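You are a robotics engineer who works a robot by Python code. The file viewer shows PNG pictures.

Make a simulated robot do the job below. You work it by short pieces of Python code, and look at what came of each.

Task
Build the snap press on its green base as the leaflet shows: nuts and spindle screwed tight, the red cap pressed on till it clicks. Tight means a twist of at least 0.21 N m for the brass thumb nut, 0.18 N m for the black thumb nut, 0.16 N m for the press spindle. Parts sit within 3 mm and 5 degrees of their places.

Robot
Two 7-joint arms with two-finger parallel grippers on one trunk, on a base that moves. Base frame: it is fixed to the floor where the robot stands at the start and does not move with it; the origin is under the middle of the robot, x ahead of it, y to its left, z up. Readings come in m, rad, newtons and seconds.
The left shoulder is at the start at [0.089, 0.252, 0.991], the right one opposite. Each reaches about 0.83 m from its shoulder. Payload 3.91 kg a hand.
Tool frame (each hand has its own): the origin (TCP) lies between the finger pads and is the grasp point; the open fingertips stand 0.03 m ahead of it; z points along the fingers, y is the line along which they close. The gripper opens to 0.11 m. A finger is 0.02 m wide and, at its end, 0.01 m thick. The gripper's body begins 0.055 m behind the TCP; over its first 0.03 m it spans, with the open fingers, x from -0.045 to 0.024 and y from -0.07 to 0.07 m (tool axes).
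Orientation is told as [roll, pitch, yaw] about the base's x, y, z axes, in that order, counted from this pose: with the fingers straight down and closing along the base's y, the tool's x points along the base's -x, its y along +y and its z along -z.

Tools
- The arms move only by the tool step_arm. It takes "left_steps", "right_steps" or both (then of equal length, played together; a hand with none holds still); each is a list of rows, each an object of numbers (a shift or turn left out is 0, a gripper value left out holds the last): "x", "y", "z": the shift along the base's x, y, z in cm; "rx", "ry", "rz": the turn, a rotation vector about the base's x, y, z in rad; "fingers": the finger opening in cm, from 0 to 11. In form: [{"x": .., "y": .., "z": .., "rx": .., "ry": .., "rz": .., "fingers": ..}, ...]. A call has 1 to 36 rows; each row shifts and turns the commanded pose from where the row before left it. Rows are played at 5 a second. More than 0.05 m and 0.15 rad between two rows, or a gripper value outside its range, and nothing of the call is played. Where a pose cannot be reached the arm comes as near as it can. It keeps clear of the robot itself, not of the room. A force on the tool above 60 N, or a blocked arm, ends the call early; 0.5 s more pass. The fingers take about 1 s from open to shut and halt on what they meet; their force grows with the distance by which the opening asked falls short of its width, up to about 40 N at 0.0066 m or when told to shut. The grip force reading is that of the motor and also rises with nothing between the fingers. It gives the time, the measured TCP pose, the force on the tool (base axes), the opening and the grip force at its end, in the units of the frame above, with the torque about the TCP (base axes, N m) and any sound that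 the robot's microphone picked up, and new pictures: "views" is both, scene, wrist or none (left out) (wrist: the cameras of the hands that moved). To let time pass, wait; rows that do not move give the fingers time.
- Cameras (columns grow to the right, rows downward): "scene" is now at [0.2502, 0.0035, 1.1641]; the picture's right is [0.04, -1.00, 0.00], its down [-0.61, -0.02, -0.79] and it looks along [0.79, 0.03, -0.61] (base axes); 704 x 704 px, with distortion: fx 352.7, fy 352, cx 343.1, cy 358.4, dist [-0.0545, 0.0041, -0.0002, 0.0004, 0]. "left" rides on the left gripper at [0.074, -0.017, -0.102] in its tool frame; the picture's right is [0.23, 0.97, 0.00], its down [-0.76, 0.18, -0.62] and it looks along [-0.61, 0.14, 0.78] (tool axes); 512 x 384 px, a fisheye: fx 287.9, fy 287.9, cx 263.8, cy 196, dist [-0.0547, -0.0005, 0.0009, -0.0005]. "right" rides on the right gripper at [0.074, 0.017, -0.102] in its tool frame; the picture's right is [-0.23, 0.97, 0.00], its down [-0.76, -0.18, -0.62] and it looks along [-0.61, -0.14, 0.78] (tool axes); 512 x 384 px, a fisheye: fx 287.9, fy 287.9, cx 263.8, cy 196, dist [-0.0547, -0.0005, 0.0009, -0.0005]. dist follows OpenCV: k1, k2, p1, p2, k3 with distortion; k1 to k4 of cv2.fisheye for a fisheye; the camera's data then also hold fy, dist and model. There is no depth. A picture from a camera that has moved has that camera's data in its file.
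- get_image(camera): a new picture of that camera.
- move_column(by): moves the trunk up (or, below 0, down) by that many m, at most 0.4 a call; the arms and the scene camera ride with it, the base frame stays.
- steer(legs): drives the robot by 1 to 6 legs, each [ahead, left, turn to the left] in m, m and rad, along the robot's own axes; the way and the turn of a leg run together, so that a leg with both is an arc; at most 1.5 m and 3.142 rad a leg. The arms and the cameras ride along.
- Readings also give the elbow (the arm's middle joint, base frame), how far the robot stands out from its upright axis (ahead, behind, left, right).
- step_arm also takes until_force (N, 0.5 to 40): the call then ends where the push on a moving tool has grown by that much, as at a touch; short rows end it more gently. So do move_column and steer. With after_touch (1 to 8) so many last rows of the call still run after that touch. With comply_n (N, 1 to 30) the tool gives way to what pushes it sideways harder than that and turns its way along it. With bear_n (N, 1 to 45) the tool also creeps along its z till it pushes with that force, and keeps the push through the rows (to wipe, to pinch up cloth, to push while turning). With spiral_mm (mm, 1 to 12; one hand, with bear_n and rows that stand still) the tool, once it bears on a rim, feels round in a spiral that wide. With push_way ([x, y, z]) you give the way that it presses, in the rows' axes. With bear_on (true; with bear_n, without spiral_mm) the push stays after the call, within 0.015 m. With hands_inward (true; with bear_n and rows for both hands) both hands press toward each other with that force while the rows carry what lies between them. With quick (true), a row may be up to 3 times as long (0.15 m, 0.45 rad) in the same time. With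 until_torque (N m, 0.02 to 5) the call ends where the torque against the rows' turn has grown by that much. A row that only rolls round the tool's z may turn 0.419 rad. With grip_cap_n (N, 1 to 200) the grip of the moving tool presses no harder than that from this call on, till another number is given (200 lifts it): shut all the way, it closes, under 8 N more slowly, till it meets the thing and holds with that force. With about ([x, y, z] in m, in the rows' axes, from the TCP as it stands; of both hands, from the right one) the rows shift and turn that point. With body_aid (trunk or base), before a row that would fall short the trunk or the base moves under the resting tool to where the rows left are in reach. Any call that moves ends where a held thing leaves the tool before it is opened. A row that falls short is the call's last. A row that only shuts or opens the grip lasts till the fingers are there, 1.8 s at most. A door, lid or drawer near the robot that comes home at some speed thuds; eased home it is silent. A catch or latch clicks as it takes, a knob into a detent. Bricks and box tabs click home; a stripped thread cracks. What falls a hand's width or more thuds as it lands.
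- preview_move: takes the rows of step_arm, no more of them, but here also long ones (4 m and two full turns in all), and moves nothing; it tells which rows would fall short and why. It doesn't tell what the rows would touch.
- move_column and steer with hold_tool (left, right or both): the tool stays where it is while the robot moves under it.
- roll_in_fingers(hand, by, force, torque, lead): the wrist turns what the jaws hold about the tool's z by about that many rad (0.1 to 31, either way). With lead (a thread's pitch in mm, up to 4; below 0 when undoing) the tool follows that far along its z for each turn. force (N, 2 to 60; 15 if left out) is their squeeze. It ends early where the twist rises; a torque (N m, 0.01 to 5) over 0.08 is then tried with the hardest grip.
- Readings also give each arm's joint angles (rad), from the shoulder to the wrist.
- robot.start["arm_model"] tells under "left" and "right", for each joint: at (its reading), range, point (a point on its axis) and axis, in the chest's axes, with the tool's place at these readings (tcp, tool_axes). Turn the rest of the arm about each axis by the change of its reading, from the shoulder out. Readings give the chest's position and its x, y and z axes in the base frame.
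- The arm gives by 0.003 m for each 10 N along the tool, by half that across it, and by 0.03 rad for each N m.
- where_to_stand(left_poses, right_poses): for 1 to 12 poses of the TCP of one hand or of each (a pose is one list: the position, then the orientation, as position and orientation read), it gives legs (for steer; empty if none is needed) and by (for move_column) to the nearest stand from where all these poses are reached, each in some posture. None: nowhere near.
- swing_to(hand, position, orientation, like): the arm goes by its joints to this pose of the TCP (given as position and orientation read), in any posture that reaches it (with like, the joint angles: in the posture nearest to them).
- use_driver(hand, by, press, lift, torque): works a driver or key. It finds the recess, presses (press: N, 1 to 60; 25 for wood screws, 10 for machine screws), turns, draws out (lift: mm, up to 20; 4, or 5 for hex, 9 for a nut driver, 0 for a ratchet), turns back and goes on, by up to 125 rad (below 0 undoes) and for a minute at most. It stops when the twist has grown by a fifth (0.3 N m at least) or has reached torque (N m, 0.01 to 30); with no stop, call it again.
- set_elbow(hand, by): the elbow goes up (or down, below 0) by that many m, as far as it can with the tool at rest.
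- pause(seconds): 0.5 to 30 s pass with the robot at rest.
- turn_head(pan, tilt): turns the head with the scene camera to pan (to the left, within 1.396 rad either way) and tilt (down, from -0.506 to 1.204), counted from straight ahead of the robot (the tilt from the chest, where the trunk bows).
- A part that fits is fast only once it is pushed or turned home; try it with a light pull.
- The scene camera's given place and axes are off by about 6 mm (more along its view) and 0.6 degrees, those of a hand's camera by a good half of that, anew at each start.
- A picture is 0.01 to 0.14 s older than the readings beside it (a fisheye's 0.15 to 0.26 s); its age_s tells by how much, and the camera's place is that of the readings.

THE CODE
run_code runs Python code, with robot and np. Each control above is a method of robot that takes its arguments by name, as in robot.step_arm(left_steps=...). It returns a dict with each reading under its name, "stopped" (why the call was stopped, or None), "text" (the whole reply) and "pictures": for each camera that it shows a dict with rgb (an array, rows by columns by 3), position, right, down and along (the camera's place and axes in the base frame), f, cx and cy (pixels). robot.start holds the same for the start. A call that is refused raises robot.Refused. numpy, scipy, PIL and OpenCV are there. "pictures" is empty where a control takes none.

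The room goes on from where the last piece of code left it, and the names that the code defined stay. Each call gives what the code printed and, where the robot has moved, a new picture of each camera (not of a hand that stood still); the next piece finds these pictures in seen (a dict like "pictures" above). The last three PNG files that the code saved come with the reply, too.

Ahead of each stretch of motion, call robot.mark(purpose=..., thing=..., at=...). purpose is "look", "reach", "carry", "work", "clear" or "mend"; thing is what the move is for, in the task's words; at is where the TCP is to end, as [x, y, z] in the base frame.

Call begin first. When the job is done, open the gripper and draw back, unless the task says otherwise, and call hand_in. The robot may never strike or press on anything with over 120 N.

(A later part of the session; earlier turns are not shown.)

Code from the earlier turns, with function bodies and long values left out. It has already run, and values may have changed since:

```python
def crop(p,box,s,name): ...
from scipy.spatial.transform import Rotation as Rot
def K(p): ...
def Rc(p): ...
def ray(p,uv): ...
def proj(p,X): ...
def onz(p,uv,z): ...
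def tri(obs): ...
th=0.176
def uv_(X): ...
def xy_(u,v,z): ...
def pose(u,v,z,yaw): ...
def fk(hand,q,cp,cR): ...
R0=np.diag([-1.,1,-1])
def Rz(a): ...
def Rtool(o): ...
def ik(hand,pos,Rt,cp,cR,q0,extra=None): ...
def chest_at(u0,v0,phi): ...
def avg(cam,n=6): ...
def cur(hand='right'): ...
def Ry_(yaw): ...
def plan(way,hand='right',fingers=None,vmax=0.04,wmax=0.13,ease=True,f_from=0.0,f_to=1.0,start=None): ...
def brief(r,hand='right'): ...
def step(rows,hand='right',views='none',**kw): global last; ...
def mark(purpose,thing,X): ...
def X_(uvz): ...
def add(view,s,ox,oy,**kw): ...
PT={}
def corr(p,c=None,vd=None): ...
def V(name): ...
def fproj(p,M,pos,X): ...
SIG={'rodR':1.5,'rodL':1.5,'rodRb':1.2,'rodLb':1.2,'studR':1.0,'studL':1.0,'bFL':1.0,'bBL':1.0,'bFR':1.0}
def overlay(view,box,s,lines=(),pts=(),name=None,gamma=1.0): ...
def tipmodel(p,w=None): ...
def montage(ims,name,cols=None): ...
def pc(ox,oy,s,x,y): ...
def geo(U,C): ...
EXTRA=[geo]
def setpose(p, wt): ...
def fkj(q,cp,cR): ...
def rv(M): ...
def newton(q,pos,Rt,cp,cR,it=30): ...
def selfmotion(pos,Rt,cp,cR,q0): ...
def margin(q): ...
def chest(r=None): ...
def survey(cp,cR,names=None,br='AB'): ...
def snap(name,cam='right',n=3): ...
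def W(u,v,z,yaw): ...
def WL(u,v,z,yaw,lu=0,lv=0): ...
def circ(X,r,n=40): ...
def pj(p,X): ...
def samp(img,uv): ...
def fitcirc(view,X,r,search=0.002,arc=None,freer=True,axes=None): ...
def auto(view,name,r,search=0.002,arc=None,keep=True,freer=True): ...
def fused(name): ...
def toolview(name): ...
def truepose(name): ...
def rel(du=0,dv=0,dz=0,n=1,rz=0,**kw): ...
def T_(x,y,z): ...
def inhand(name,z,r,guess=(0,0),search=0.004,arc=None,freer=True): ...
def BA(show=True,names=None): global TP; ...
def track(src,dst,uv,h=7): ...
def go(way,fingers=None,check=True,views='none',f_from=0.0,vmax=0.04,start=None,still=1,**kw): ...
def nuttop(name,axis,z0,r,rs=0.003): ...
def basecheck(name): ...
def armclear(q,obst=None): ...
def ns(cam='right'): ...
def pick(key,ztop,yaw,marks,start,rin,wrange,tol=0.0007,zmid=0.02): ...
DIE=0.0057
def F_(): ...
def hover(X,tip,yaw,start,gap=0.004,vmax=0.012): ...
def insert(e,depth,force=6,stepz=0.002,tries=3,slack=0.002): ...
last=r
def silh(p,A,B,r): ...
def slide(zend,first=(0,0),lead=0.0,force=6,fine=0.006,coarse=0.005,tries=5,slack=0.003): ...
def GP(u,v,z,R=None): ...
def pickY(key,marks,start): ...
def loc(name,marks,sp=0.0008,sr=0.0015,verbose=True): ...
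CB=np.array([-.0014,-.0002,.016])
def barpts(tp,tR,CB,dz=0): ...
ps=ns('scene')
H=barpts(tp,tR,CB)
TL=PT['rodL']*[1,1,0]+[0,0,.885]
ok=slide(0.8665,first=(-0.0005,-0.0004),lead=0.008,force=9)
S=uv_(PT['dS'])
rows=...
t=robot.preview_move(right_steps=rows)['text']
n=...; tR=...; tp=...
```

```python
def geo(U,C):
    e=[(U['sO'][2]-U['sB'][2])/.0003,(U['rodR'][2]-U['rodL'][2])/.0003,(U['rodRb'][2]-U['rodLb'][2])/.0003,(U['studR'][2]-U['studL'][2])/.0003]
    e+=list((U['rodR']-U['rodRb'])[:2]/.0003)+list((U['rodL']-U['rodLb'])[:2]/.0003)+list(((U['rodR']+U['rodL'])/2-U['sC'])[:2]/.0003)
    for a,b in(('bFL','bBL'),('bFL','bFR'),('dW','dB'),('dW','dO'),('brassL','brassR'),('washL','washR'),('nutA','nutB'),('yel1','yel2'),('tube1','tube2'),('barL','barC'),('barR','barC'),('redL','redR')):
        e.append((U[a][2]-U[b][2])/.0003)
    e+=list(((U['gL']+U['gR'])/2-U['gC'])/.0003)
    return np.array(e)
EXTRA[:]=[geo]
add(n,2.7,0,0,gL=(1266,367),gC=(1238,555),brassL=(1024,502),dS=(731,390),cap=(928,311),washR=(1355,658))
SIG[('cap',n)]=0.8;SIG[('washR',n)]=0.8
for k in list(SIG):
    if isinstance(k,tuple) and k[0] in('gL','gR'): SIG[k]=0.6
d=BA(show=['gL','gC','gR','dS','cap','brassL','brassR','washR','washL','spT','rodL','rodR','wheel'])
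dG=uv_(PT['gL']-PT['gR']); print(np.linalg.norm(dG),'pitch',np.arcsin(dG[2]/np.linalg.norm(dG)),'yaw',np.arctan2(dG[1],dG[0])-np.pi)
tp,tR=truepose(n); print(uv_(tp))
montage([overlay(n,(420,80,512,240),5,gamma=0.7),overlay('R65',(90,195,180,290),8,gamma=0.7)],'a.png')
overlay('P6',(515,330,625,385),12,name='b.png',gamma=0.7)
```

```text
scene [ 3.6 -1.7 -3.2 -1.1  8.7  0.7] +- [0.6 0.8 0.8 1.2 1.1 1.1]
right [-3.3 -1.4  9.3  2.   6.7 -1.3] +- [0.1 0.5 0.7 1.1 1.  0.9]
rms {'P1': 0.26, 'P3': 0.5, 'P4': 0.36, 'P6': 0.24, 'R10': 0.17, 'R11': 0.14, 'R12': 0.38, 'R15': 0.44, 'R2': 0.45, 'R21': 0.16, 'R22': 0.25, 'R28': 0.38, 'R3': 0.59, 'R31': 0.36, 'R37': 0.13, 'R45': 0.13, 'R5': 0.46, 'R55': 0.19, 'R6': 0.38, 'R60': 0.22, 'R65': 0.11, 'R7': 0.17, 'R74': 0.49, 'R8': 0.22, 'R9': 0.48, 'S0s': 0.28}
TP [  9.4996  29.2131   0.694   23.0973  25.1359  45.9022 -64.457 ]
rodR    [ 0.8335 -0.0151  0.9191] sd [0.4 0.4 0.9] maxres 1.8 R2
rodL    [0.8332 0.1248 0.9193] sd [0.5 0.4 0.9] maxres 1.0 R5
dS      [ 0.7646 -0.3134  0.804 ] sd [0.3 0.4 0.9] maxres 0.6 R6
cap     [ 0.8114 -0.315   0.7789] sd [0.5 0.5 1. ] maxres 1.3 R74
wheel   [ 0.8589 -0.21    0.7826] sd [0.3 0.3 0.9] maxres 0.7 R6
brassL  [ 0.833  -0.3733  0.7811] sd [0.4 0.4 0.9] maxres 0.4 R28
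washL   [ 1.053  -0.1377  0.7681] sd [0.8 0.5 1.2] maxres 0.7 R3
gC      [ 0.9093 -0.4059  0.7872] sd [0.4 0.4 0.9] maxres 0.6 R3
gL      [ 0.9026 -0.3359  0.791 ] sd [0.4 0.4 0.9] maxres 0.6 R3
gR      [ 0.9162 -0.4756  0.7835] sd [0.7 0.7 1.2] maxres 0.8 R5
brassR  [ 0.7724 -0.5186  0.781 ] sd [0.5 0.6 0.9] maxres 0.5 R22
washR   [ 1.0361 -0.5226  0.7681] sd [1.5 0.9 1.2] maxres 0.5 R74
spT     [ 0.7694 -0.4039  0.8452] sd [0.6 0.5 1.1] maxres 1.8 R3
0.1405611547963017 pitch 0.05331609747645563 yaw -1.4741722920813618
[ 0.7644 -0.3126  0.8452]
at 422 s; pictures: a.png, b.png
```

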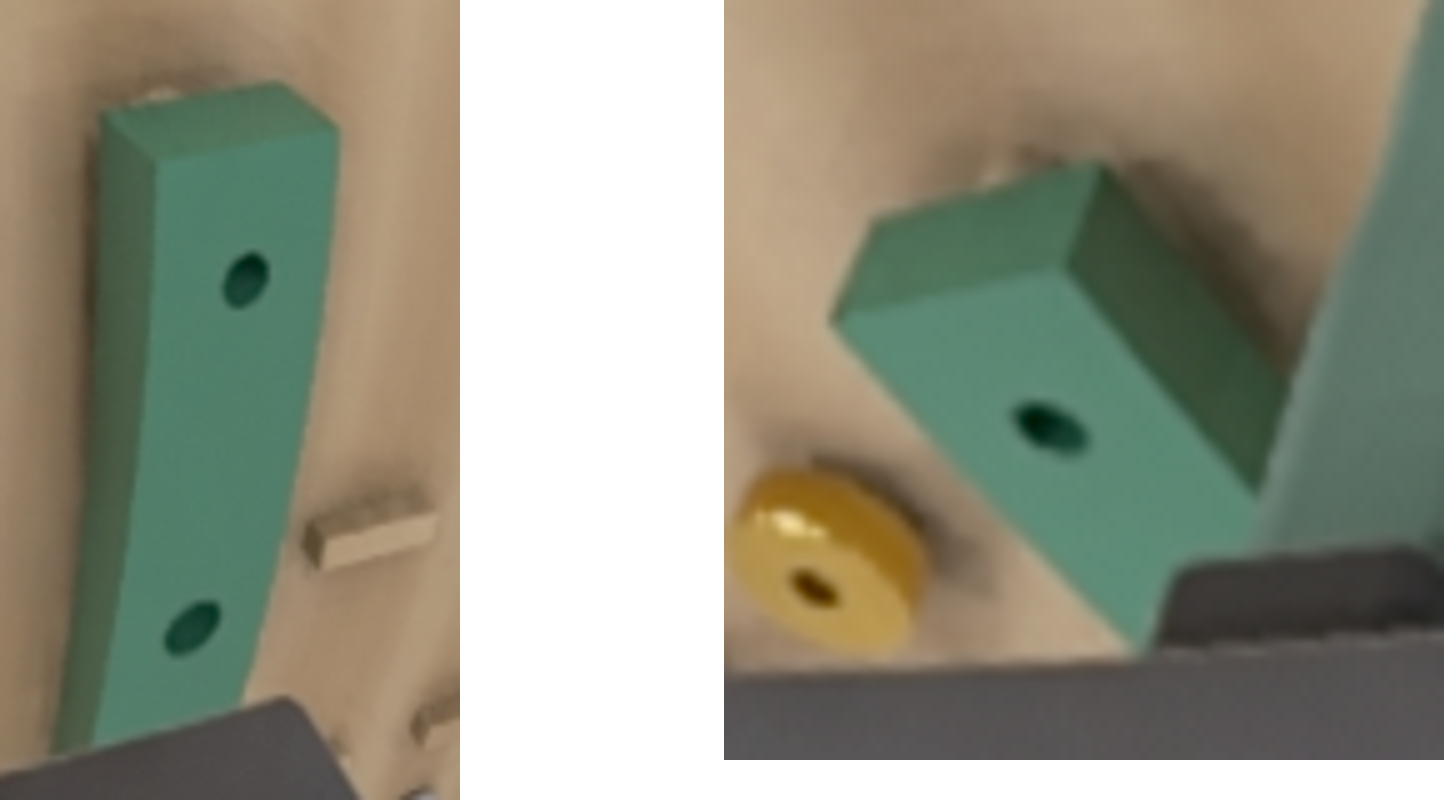

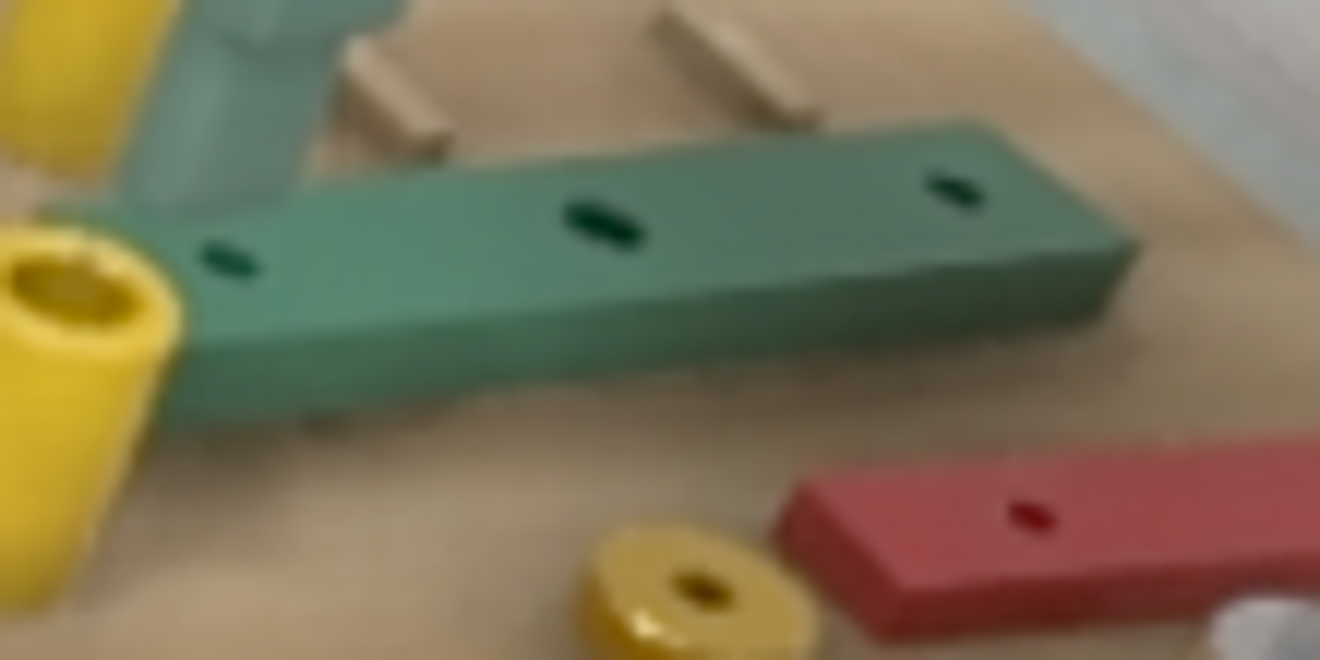

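```python
C=pick('dS',0.021,-1.571,{'dS':0.006,'brassL':0.0039,'gL':0.0043,'gC':0.0062},(tp,tR),0.0059,(.020,.026),zmid=0.010,tol=0.001)
mark('carry','steel punch',xy_(0.8333,0.0549,0.883))
p0=uv_(last['right_position'])
r=go([W(p0[0],p0[1],0.865,-1.571),W(0.77,-0.26,0.91,-1.571),W(0.775,-0.10,0.945,-1.571),W(0.788,0.025,0.948,-1.571),W(0.822,0.052,0.94,-1.571),W(0.8333,0.0549,0.925,-1.571)],still=2,vmax=0.035)
print(armclear(r['right_joint angles']))
n=ns(); ps=ns('scene'); C2=inhand(n,C[2],0.0059,C[:2],0.002)
tp,tR=loc(n,{'studL':0.002,'studR':0.002,'rodL':0.003})
Cw=tp+tR@C; print(uv_(Cw)); Hc,rr,q=fitcirc(n,PT['ramC'],0.0063,0.002); print('hole',uv_(Hc),rr,q)
montage([overlay(n,(220,90,320,200),7,lines=[circ(Cw,DIE),circ(Cw-[0,0,.001],.012),circ(PT['ramC'],.0063)]),overlay(ps,(280,360,340,430),11,lines=[circ(Cw-[0,0,.012],.012),circ(Cw-[0,0,.036],.006),circ(PT['ramC'],.0063)],gamma=0.7)],'a.png')
```

```text
t 423.3 uvz [ 0.7652 -0.3141  0.8266] ori [ 0.001 -0.007 -1.567] F(uvz) [0.5 0.5 0.2] T [-0.01  0.   -0.04] w 0.0357 gf 0.0
   q [1.593, 2.304, -1.71, 2.217, -1.613, 0.97, -0.831] elbow [ 0.559 -0.461  1.192] chest z 1.1109 stopped: None
   >> right joints allow a turn about the tool's z of: [3.84, -2.094]
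   dS r 5.87 q 0.36 [1.3 0.1] 
   brassL r 3.89 q 0.54 [0.1 1.6] 
   gL r 4.22 q 0.50 [-0.5  0.9] 
   gC r 5.87 q 0.44 [-0.2  1.9] 
loc R75 [ 0.7647 -0.3136  0.828 ] [ 0.0021 -0.0073 -1.5686] res [-0.5 -0.6  0.5  0.5  0.2  0.2 -0.2  0.3]
trim [-0.2  0.4 -3.1]
t 424.3 uvz [ 0.7648 -0.3127  0.8249] ori [ 0.001 -0.007 -1.567] F(uvz) [ 0.6 -0.6  0.5] T [-0.   -0.01  0.01] w 0.0225 gf 40.5
   q [1.592, 2.297, -1.717, 2.215, -1.621, 0.963, -0.82] elbow [ 0.559 -0.462  1.196] chest z 1.1109 stopped: None
   >> right joints allow a turn about the tool's z of: [3.84, -2.094]
   brassL r 3.86 q 0.54 [0.8 0.3] 
   gL r 4.31 q 0.49 [1.3 0.2] 
   gC r 2.79 q 0.39 [4.  2.7] DROPPED
loc R76 [ 0.7647 -0.3131  0.8239] [ 0.0008 -0.0067 -1.568 ] res [ 0.1  0.1 -0.3 -0. ]
in hand [-0.88 -0.27 19.88] r 5.97 q 0.30
t 428.1 uvz [0.8315 0.0548 0.9237] ori [ 0.002  0.002 -1.577] F(uvz) [-0.2 -1.  -0.6] T [-0.01 -0.02 -0.02] w 0.0225 gf 39.2
   q [1.593, 1.178, -0.92, 1.957, -1.677, 1.808, -0.021] elbow [ 0.795 -0.242  1.044] chest z 1.1096 stopped: None
   >> right joints allow a turn about the tool's z of: [2.967, -2.967]
({'rodR': np.float64(0.111), 'rodL': np.float64(0.153), 'tube1': np.float64(0.195), 'yel1': np.float64(0.164), 'spT': np.float64(0.187)}, np.float64(0.275))
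in hand [-0.96 -0.14 19.88] r 5.78 q 0.16
   studL r 1.95 q 0.53 [-0.5  0.4] 
   studR r 2.06 q 0.49 [-0.8 -0.1] 
   rodL r 3.44 q 0.27 [2.5 0.4] 
loc R77 [0.83   0.0541 0.9252] [ 0.0054  0.0028 -1.5737] res [ 1.5  0.   1.4 -1.5 -1.3  0.9]
[0.8298 0.0533 0.9053]
hole [0.8315 0.0546 0.8485] 0.005251922670443954 0.30980152298270797
at 428 s; pictures: scene, right, a.png
```

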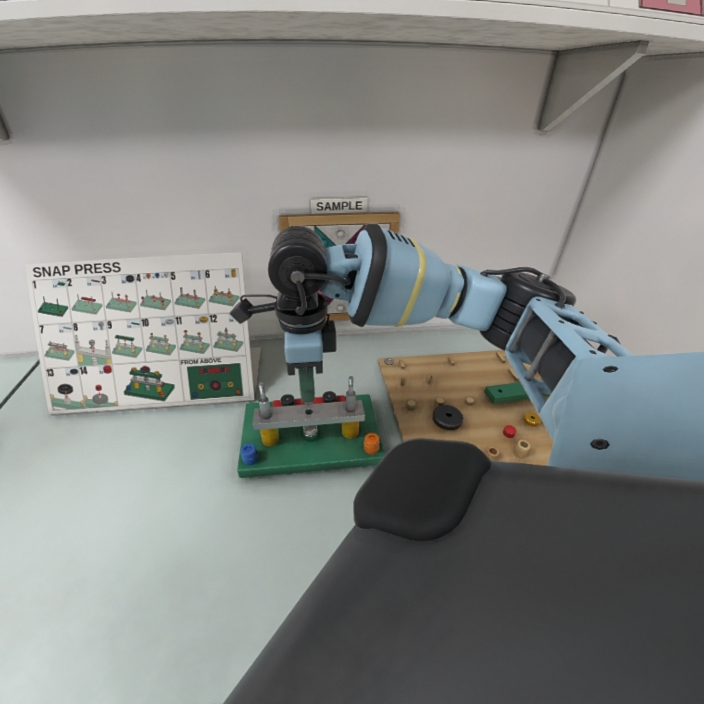

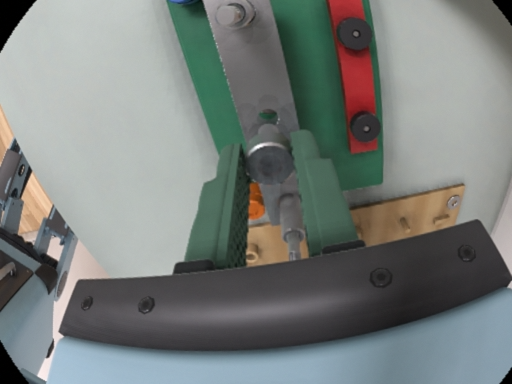

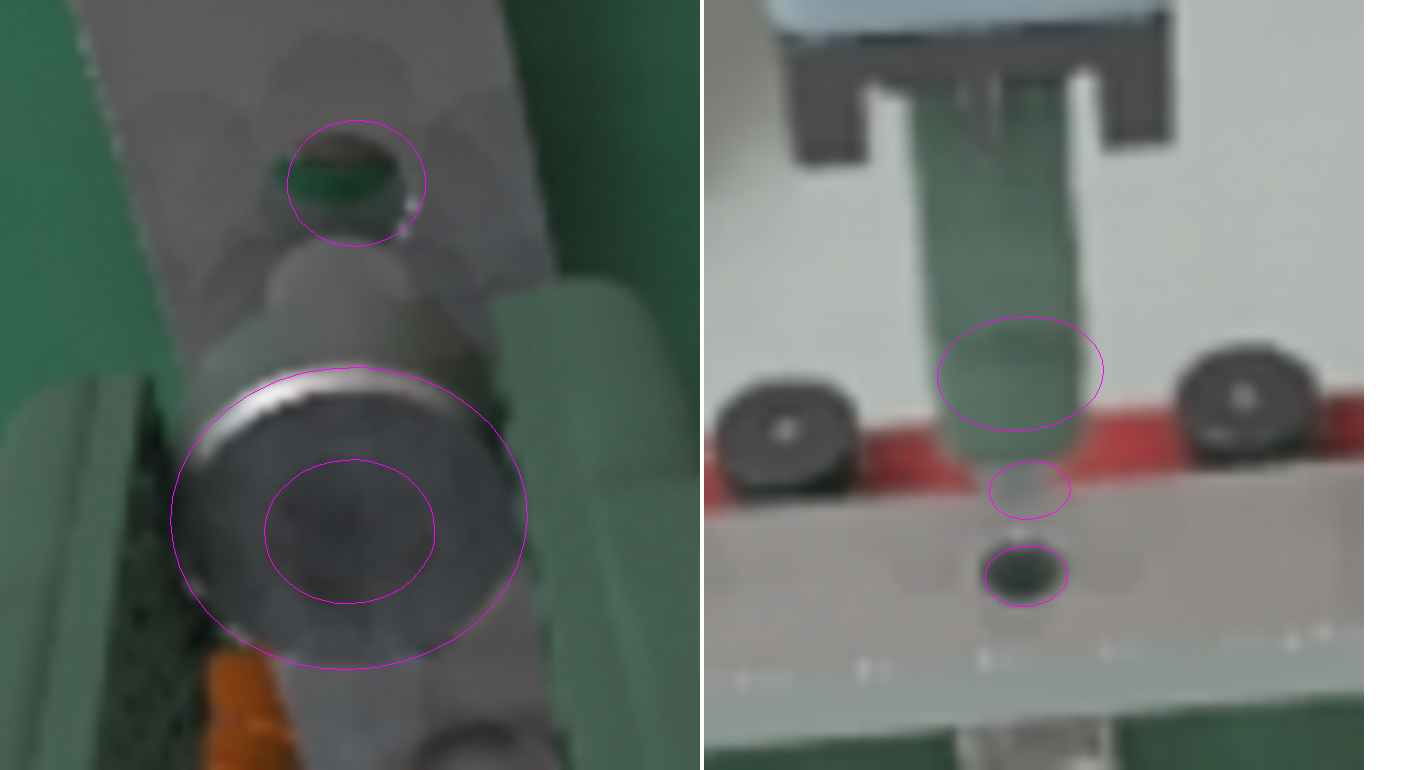

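```python
tp,tR=loc(n,{'studL':0.002,'studR':0.002})
Hc=onz(V(n),pc(220,90,7,340,187),0.849); print('hole',uv_(Hc))
TIP=C+[0,0,.034]; Tw=tp+tR@TIP; print('tip',uv_(Tw))
overlay(n,(240,95,300,155),14,lines=[circ(Hc,.0063),circ(Tw+[0,0,.001],.0059),circ(tp+tR@(C+[0,0,.0115]),.012)],name='a.png',gamma=0.7)
```

```text
studL r 1.95 q 0.53 [-0.5  0.4] 
   studR r 2.06 q 0.49 [-0.8 -0.1] 
loc R77 [0.8322 0.0542 0.9231] [ 0.0027  0.0017 -1.5765] res [-0.1  0.3  0.2 -0.3]
hole [0.833 0.056 0.849]
tip [0.832  0.0535 0.8693]
at 428 s; pictures: a.png
```

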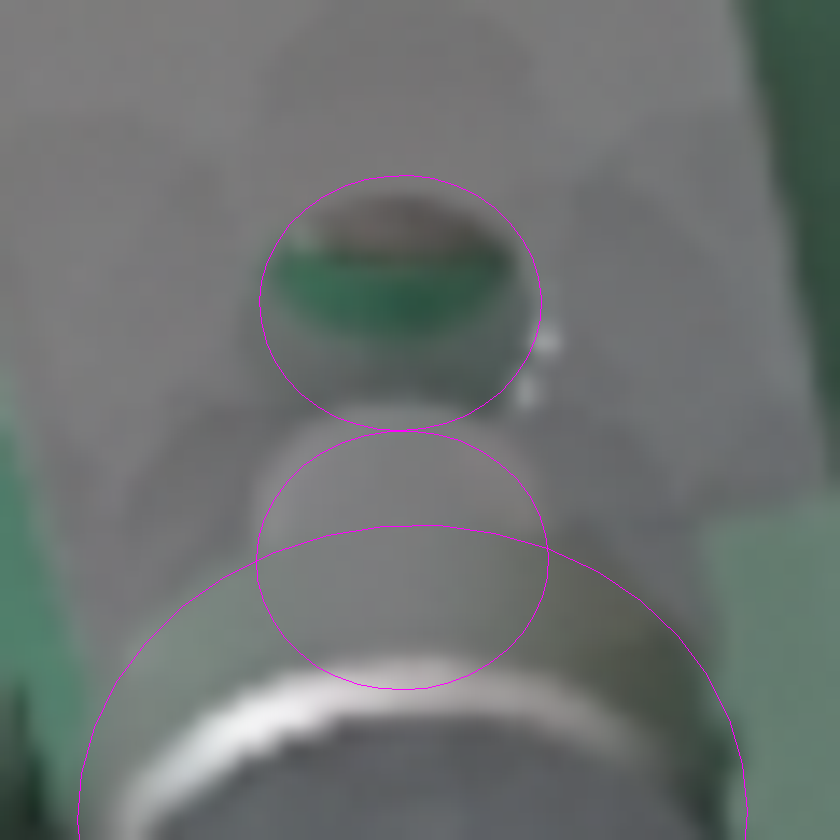

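```python
TIP=C+[0,0,.0365]; HC=xy_(0.8329,0.0552,0.849)
hover(HC,TIP,-1.571,(tp,tR),gap=0.005)
n=ns(); tp,tR=loc(n,{'studL':0.002,'studR':0.002}); e=uv_(HC-(tp+tR@TIP)); print('err',(e*1000).round(1))
assert np.abs(e[:2]).max()<0.005
ok=insert(e,-e[2]+0.0245,slack=0.003); print(ok)
```

```text
t 428.9 uvz [0.8333 0.0579 0.9115] ori [ 0.002  0.002 -1.569] F(uvz) [-0.4 -0.6 -0.2] T [-0.01  0.02  0.02] w 0.0225 gf 40.5
   q [1.571, 1.173, -0.932, 1.946, -1.7, 1.782, -0.038] elbow [ 0.794 -0.246  1.04 ] chest z 1.1096 stopped: None
   >> right joints allow a turn about the tool's z of: [2.967, -2.967]
   studL r 1.98 q 0.54 [0.2 1.9] 
   studR r 1.94 q 0.52 [0.1 1.7] 
loc R79 [0.8342 0.0559 0.9109] [ 0.0017  0.0009 -1.5682] res [-0.   0.4  0.  -0. ]
err [-1.1  0.1 -5.6]
t 432.9 uvz [0.832  0.0557 0.88  ] ori [ 0.002  0.002 -1.569] F(uvz) [-0.3 -0.7  3.1] T [-0.05  0.04  0.  ] w 0.0225 gf 40.2
   q [1.51, 1.178, -0.953, 1.95, -1.744, 1.714, -0.042] elbow [ 0.792 -0.245  1.031] chest z 1.1096 stopped: None
   >> right joints allow a turn about the tool's z of: [2.967, -2.967]
   above the seat by -1.4 mm
True
at 433 s; pictures: scene, right
```

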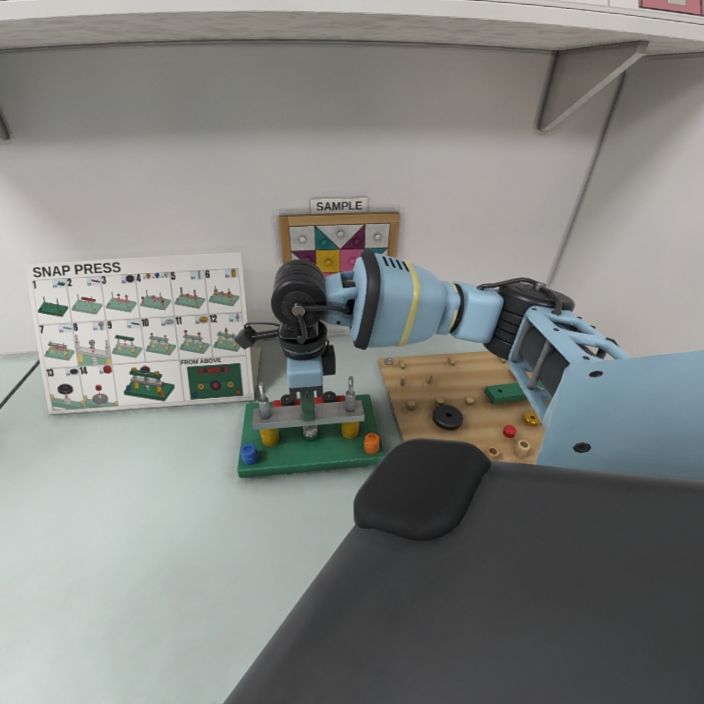

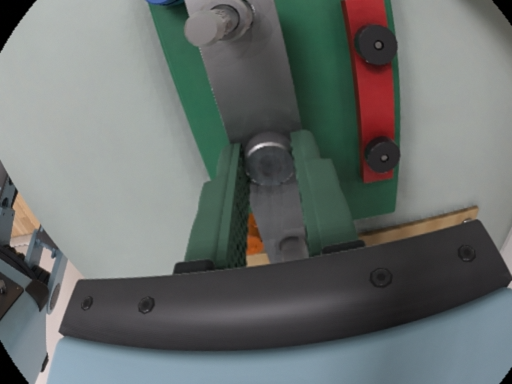

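```python
mark('clear','steel punch',xy_(0.832,0.0557,0.92))
r=step([dict(fingers=4.6),dict()])
xa=(PT['gL']-PT['gR']); xa/=np.linalg.norm(xa); ya=np.cross([0,0,-1.],xa); ya/=np.linalg.norm(ya); RGb=np.c_[xa,ya,np.cross(xa,ya)]
print(Rot.from_matrix(RGb@R0.T).as_euler('xyz')-[0,0,th])
GC=np.array([0,0,.018]); TG=PT['gC']-RGb@GC
mark('reach','green bar',TG)
r=go([W(0.8325,0.0557,0.915,-1.571),W(0.85,0.035,0.953,-1.571),W(0.895,-0.06,0.955,-1.55),WL(0.906,-0.32,0.885,-1.49,0.04),(TG+[0,0,.04],RGb)],still=2,vmax=0.038)
print(armclear(r['right_joint angles']))
n=ns(); mk={'gL':0.0043,'gC':0.0062,'gR':0.0043,'brassL':0.0039}; tp,tR=loc(n,mk)
overlay(n,(0,0,512,280),2.7,pts=[PT[k] for k in mk]+[PT['washR']],name='a.png')
```

```text
t 433.9 uvz [0.8326 0.0559 0.8788] ori [ 0.     0.001 -1.569] F(uvz) [-0.  -0.8  0.5] T [ 0.01 -0.01 -0.03] w 0.0458 gf 0.1
   q [1.508, 1.178, -0.955, 1.95, -1.745, 1.712, -0.042] elbow [ 0.792 -0.245  1.031] chest z 1.1096 stopped: None
   >> right joints allow a turn about the tool's z of: [2.967, -2.967]
[ 0.      0.0533 -1.4742]
t 437.8 uvz [ 0.9104 -0.4073  0.8454] ori [ 0.001  0.051 -1.475] F(uvz) [ 0.9 -0.8 -0.7] T [0.03 0.01 0.02] w 0.0458 gf 0.0
   q [1.545, 2.059, -1.6, 1.482, -1.189, 1.091, -1.515] elbow [ 0.634 -0.438  1.17 ] chest z 1.1113 stopped: None
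   >> right joints allow a turn about the tool's z of: [5.934, -1.396]
({'rodR': np.float64(0.363), 'rodL': np.float64(0.445), 'tube1': np.float64(0.264), 'yel1': np.float64(0.198), 'spT': np.float64(0.177)}, np.float64(0.082))
   gL r 3.84 q 0.54 [ 1.7 -0.3] 
   gC r 6.11 q 0.49 [ 0.7 -0.1] 
   gR r 4.26 q 0.49 [ 0.6 -0.2] 
   brassL r 4.19 q 0.58 [ 0.6 -0.3] 
loc R80 [ 0.9103 -0.407   0.8449] [ 0.0011  0.0506 -1.4727] res [-1.3  0.1  0.6  0.2  0.4 -0.   0.4 -0.4]
at 438 s; pictures: scene, right, a.png
```

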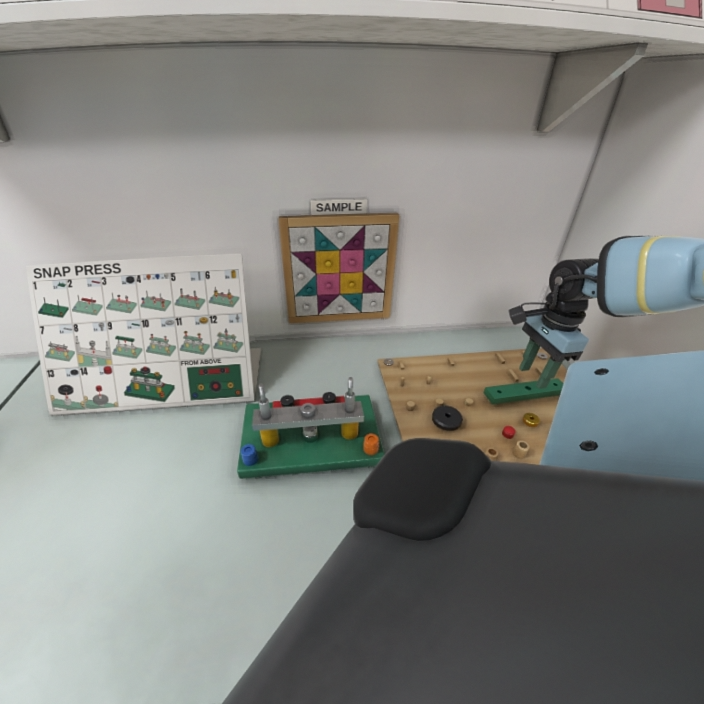

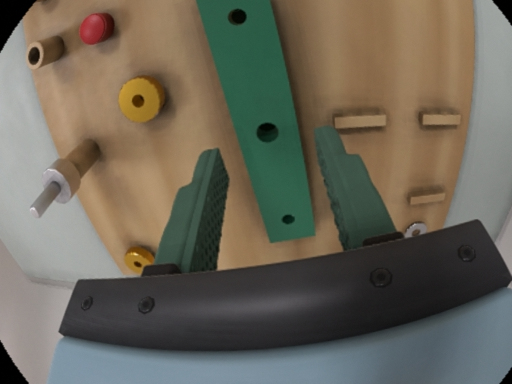

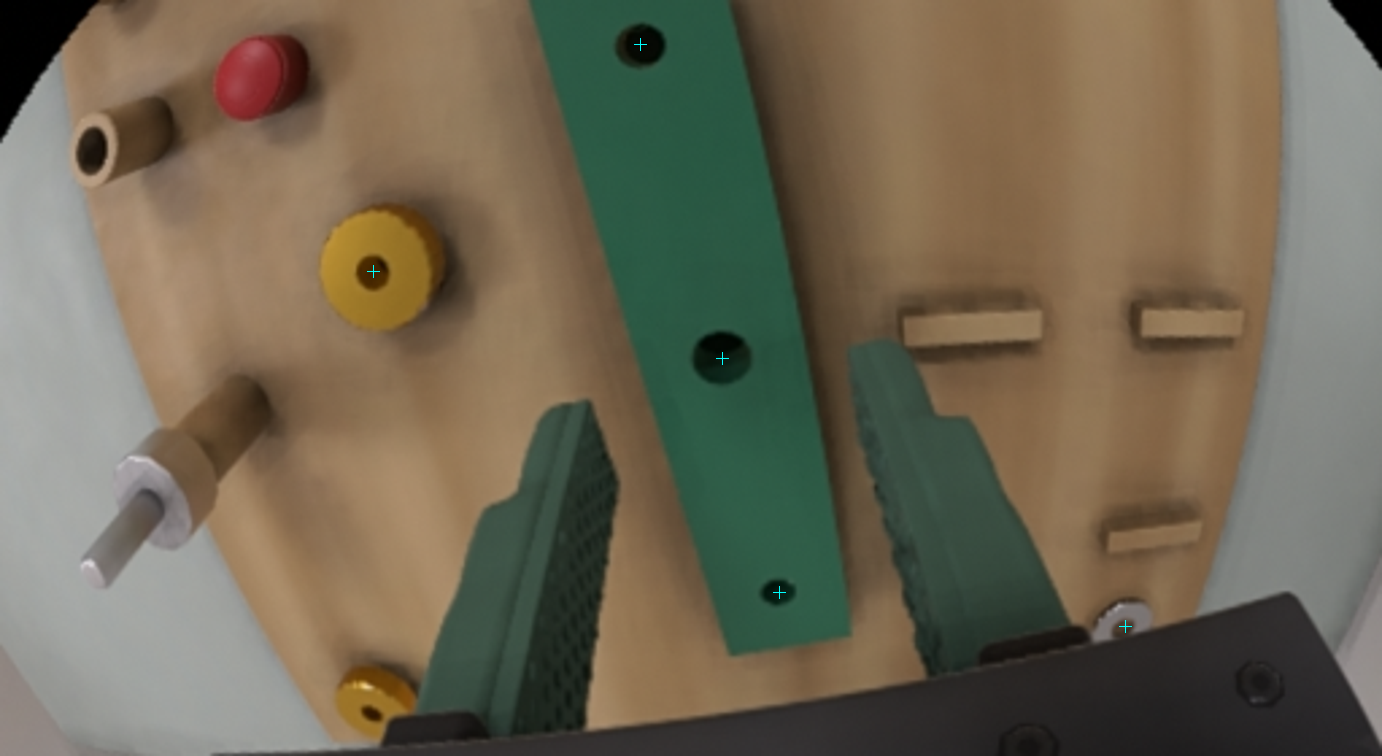

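```python
mark('reach','green bar',TG)
go([(TG+[0,0,.015],RGb),(TG,RGb)],start=(tp,tR),vmax=0.015,until_force=8)
n=ns(); tp,tR=loc(n,mk)
e=uv_(PT['gC']-(tp+tR@GC)); print('trim',(e*1000).round(1))
overlay(n,(0,0,512,384),2.5,lines=[circ(PT[k],r) for k,r in mk.items()],name='a.png');
```

```text
t 439.8 uvz [ 0.9101 -0.4059  0.8055] ori [ 0.003  0.056 -1.476] F(uvz) [0.7 0.7 0.2] T [ 0.03 -0.02 -0.02] w 0.0458 gf 0.0
   q [1.552, 2.002, -1.707, 1.449, -1.159, 0.988, -1.538] elbow [ 0.648 -0.431  1.155] chest z 1.1113 stopped: None
   >> right joints allow a turn about the tool's z of: [5.934, -1.396]
   gL r 4.49 q 0.52 [0.6 0.5] 
   gC r 6.09 q 0.47 [0.5 2. ] 
   gR r 3.43 q 0.45 [-0.2  4.4] DROPPED
   brassL r 4.08 q 0.62 [1.6 1.2] 
loc R81 [ 0.9103 -0.4071  0.8074] [ 0.002   0.0563 -1.4748] res [-0.1 -0.3  0.1  0.5 -0.1  0. ]
trim [-0.9  0.2 -2.2]
at 440 s; pictures: scene, right, a.png
```

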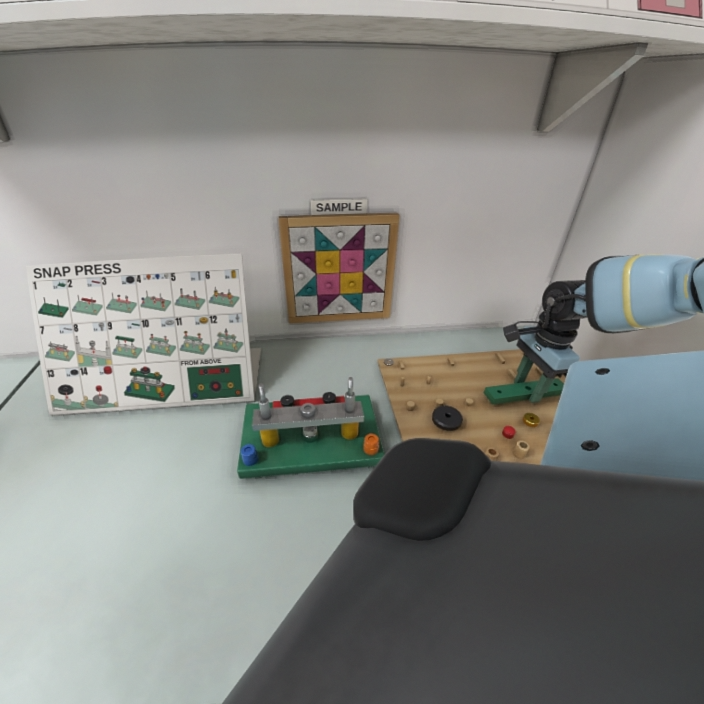

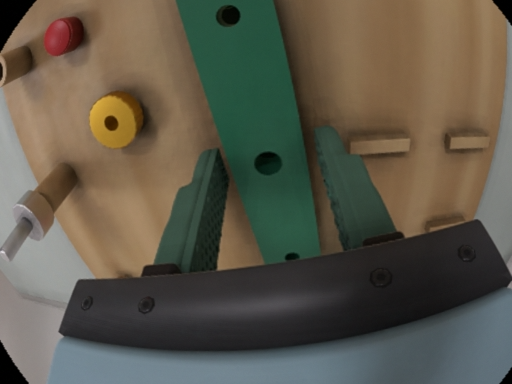

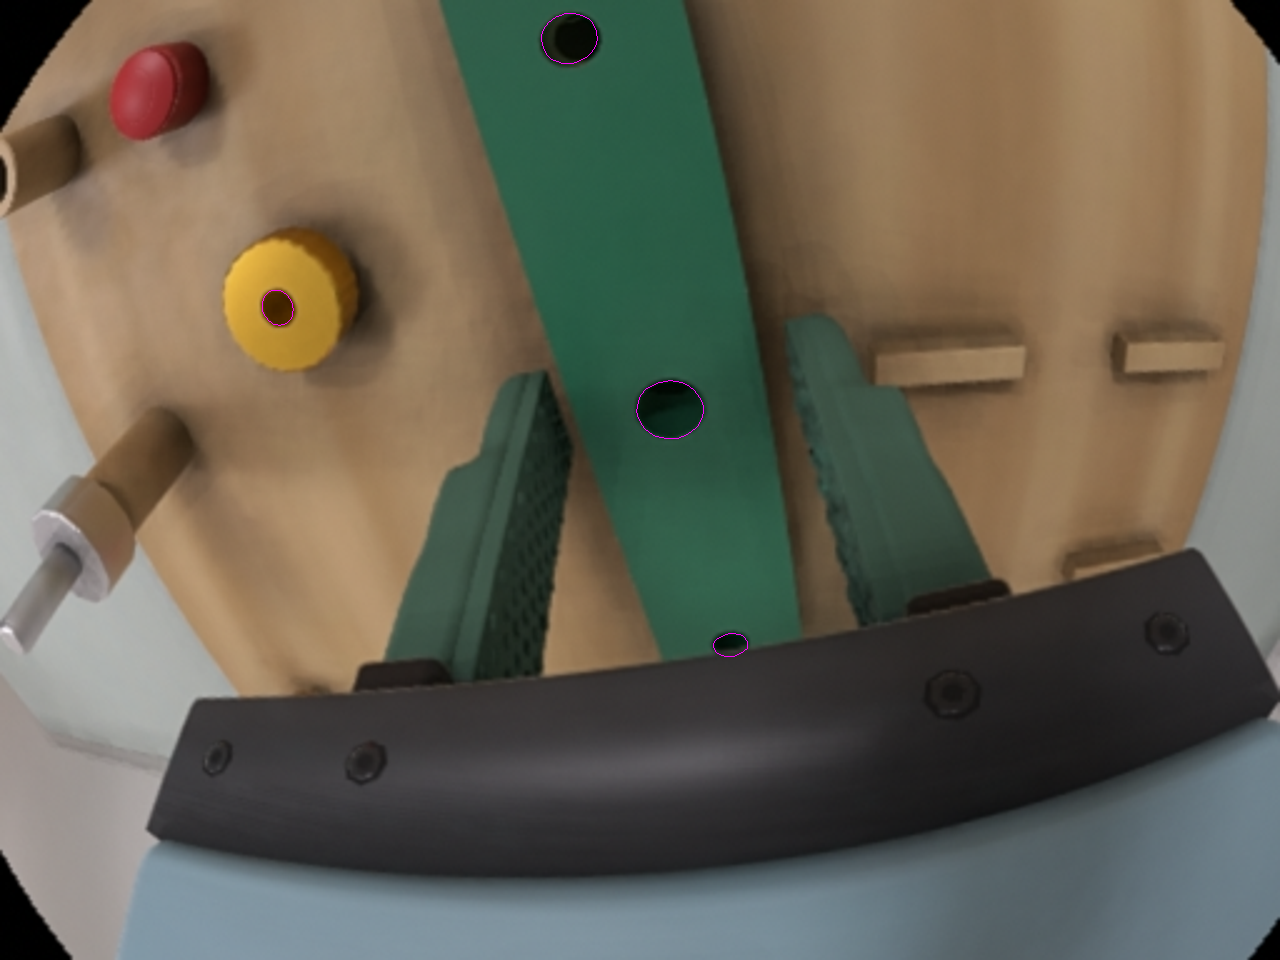

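```python
r=step(rel(-0.0009,0.0002,-0.0015)+[dict(),dict(fingers=0.0)])
n=ns(); tp,tR=loc(n,{'brassL':0.0039})
zt=(tR.T@(PT['gC']-tp))[2]; print('zt',zt)
for k,g,rr in (('gL',0.07,.0043),('gC',0,.0062),('gR',-0.07,.0043)):
    print(k,(tR.T@(PT[k]-tp)*1000).round(1)); 
    globals()['H_'+k]=inhand(n,zt,rr,guess=(g,0),search=0.003)
tv=toolview(n)
overlay(tv,(100,0,400,300),4,lines=[circ(H_gL,.0043),circ(H_gC,.0062),circ(H_gR,.0043)],name='a.png');
```

```text
t 441.3 uvz [ 0.9093 -0.4073  0.8054] ori [ 0.003  0.056 -1.476] F(uvz) [ 0.3  0.7 -0.2] T [0.01 0.01 0.03] w 0.0356 gf 40.1
   q [1.587, 2.004, -1.73, 1.447, -1.176, 0.997, -1.532] elbow [ 0.644 -0.436  1.152] chest z 1.1128 stopped: None
   >> right joints allow a turn about the tool's z of: [5.934, -1.396]
   brassL r 4.18 q 0.62 [ 0.2 -0.3] 
loc R82 [ 0.9094 -0.4069  0.805 ] [ 0.0026  0.0572 -1.4757] res [-0.  -0.1]
zt 0.01784124168651903
gL [70.4 -0.1 18.1]
in hand [70.35 -0.25 17.84] r 4.59 q 0.52
gC [-0.  -0.  17.8]
in hand [-0.16 -0.21 17.84] r 6.34 q 0.45
gR [-70.2   0.2  17.6]
in hand [-67.75   0.28  17.84] r 1.46 q 0.40
at 441 s; pictures: scene, right, a.png
```

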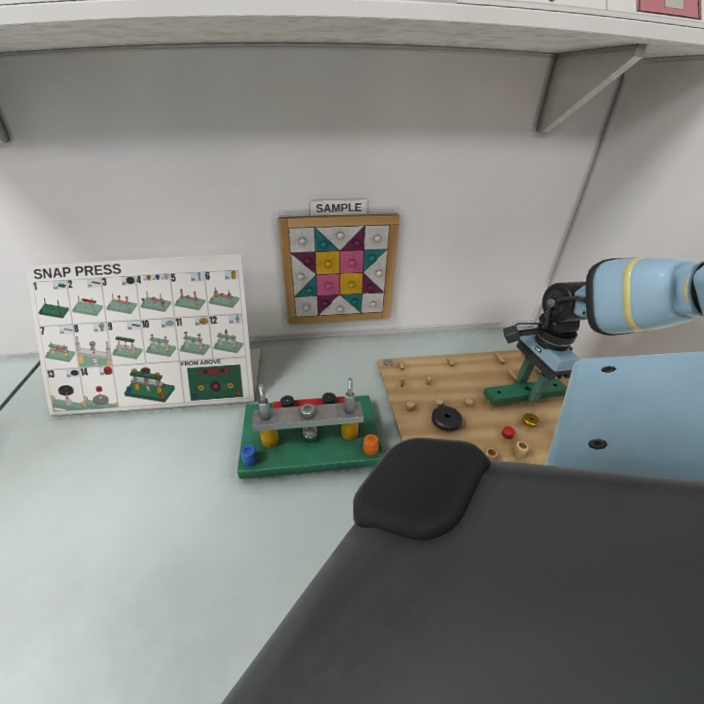

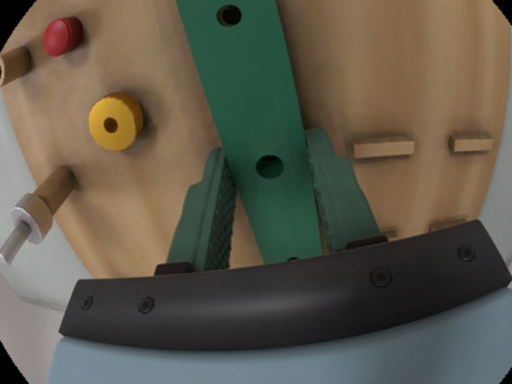

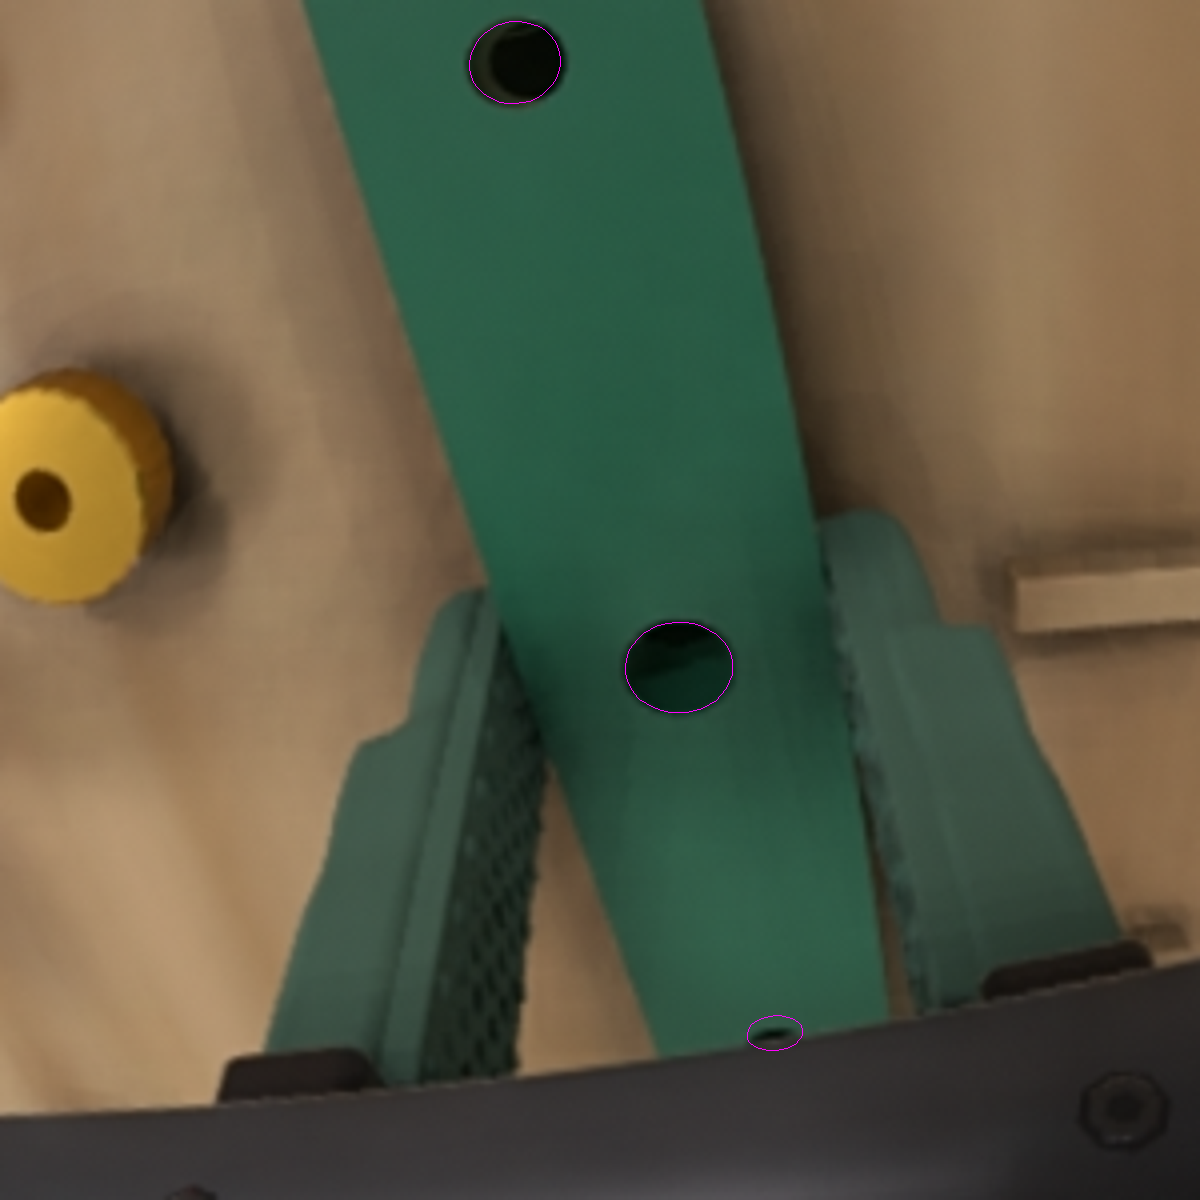

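```python
CB=np.array([0.0001,-0.0002,0.0178]); YB=-1.570
Rt=Ry_(YB); AX=(PT['rodL']+PT['rodR'])/2; print(uv_(AX))
end=np.array([AX[0],AX[1],0.962])-Rt@[CB[0],CB[1],0]
mark('carry','green bar',[end[0],end[1],0.921])
way=[(tp+[0,0,0.03],tR),W(0.895,-0.33,0.92,-1.53),W(0.855,-0.13,0.978,YB),(end+xy_(0,-0.02,0.014),Rt),(end,Rt)]
go(way,start=(tp,tR),vmax=0.035,still=2)
n=ns(); tp,tR=loc(n,{'studL':0.002,'studR':0.002,'fO':DIE,'fB':DIE})
H1=inhand(n,0.0178,.0043,guess=(0.07,0),search=0.003); H2=inhand(n,0.0178,.0062,guess=(0,0),search=0.003)
for X in barpts(tp,tR,CB,0.017): print(uv_(X))
overlay(n,(0,0,512,384),2.5,lines=[circ(PT[k],r) for k,r in (('studL',.002),('studR',.002),('rodL',.003),('rodR',.003),('fO',DIE),('fB',DIE))],name='a.png');
```

```text
[0.8333 0.0549 0.9192]
t 445.5 uvz [0.8306 0.0547 0.9608] ori [-0.003 -0.005 -1.573] F(uvz) [-0.1  0.4 -2.7] T [0.   0.01 0.  ] w 0.0356 gf 40.2
   q [1.67, 1.159, -0.906, 1.937, -1.625, 1.894, -0.014] elbow [ 0.799 -0.235  1.056] chest z 1.1123 stopped: None
   >> right joints allow a turn about the tool's z of: [2.967, -2.967]
   studL r 1.90 q 0.51 [-0.6 -0.2] 
   studR r 2.15 q 0.45 [-0.8 -0.7] 
   fO r 7.23 q 0.14 [-4.6 -3.7] DROPPED
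   fB out of view
loc R83 [0.832  0.0551 0.9606] [-0.0028 -0.0046 -1.571 ] res [ 0.   0.2  0.2 -0.3]
in hand [70.48  0.77 17.8 ] r 3.77 q 0.43
in hand [ 0.06 -0.28 17.8 ] r 6.39 q 0.34
[0.8317 0.125  0.9255]
[0.8317 0.055  0.9259]
[ 0.8316 -0.015   0.9262]
at 445 s; pictures: scene, right, a.png
```

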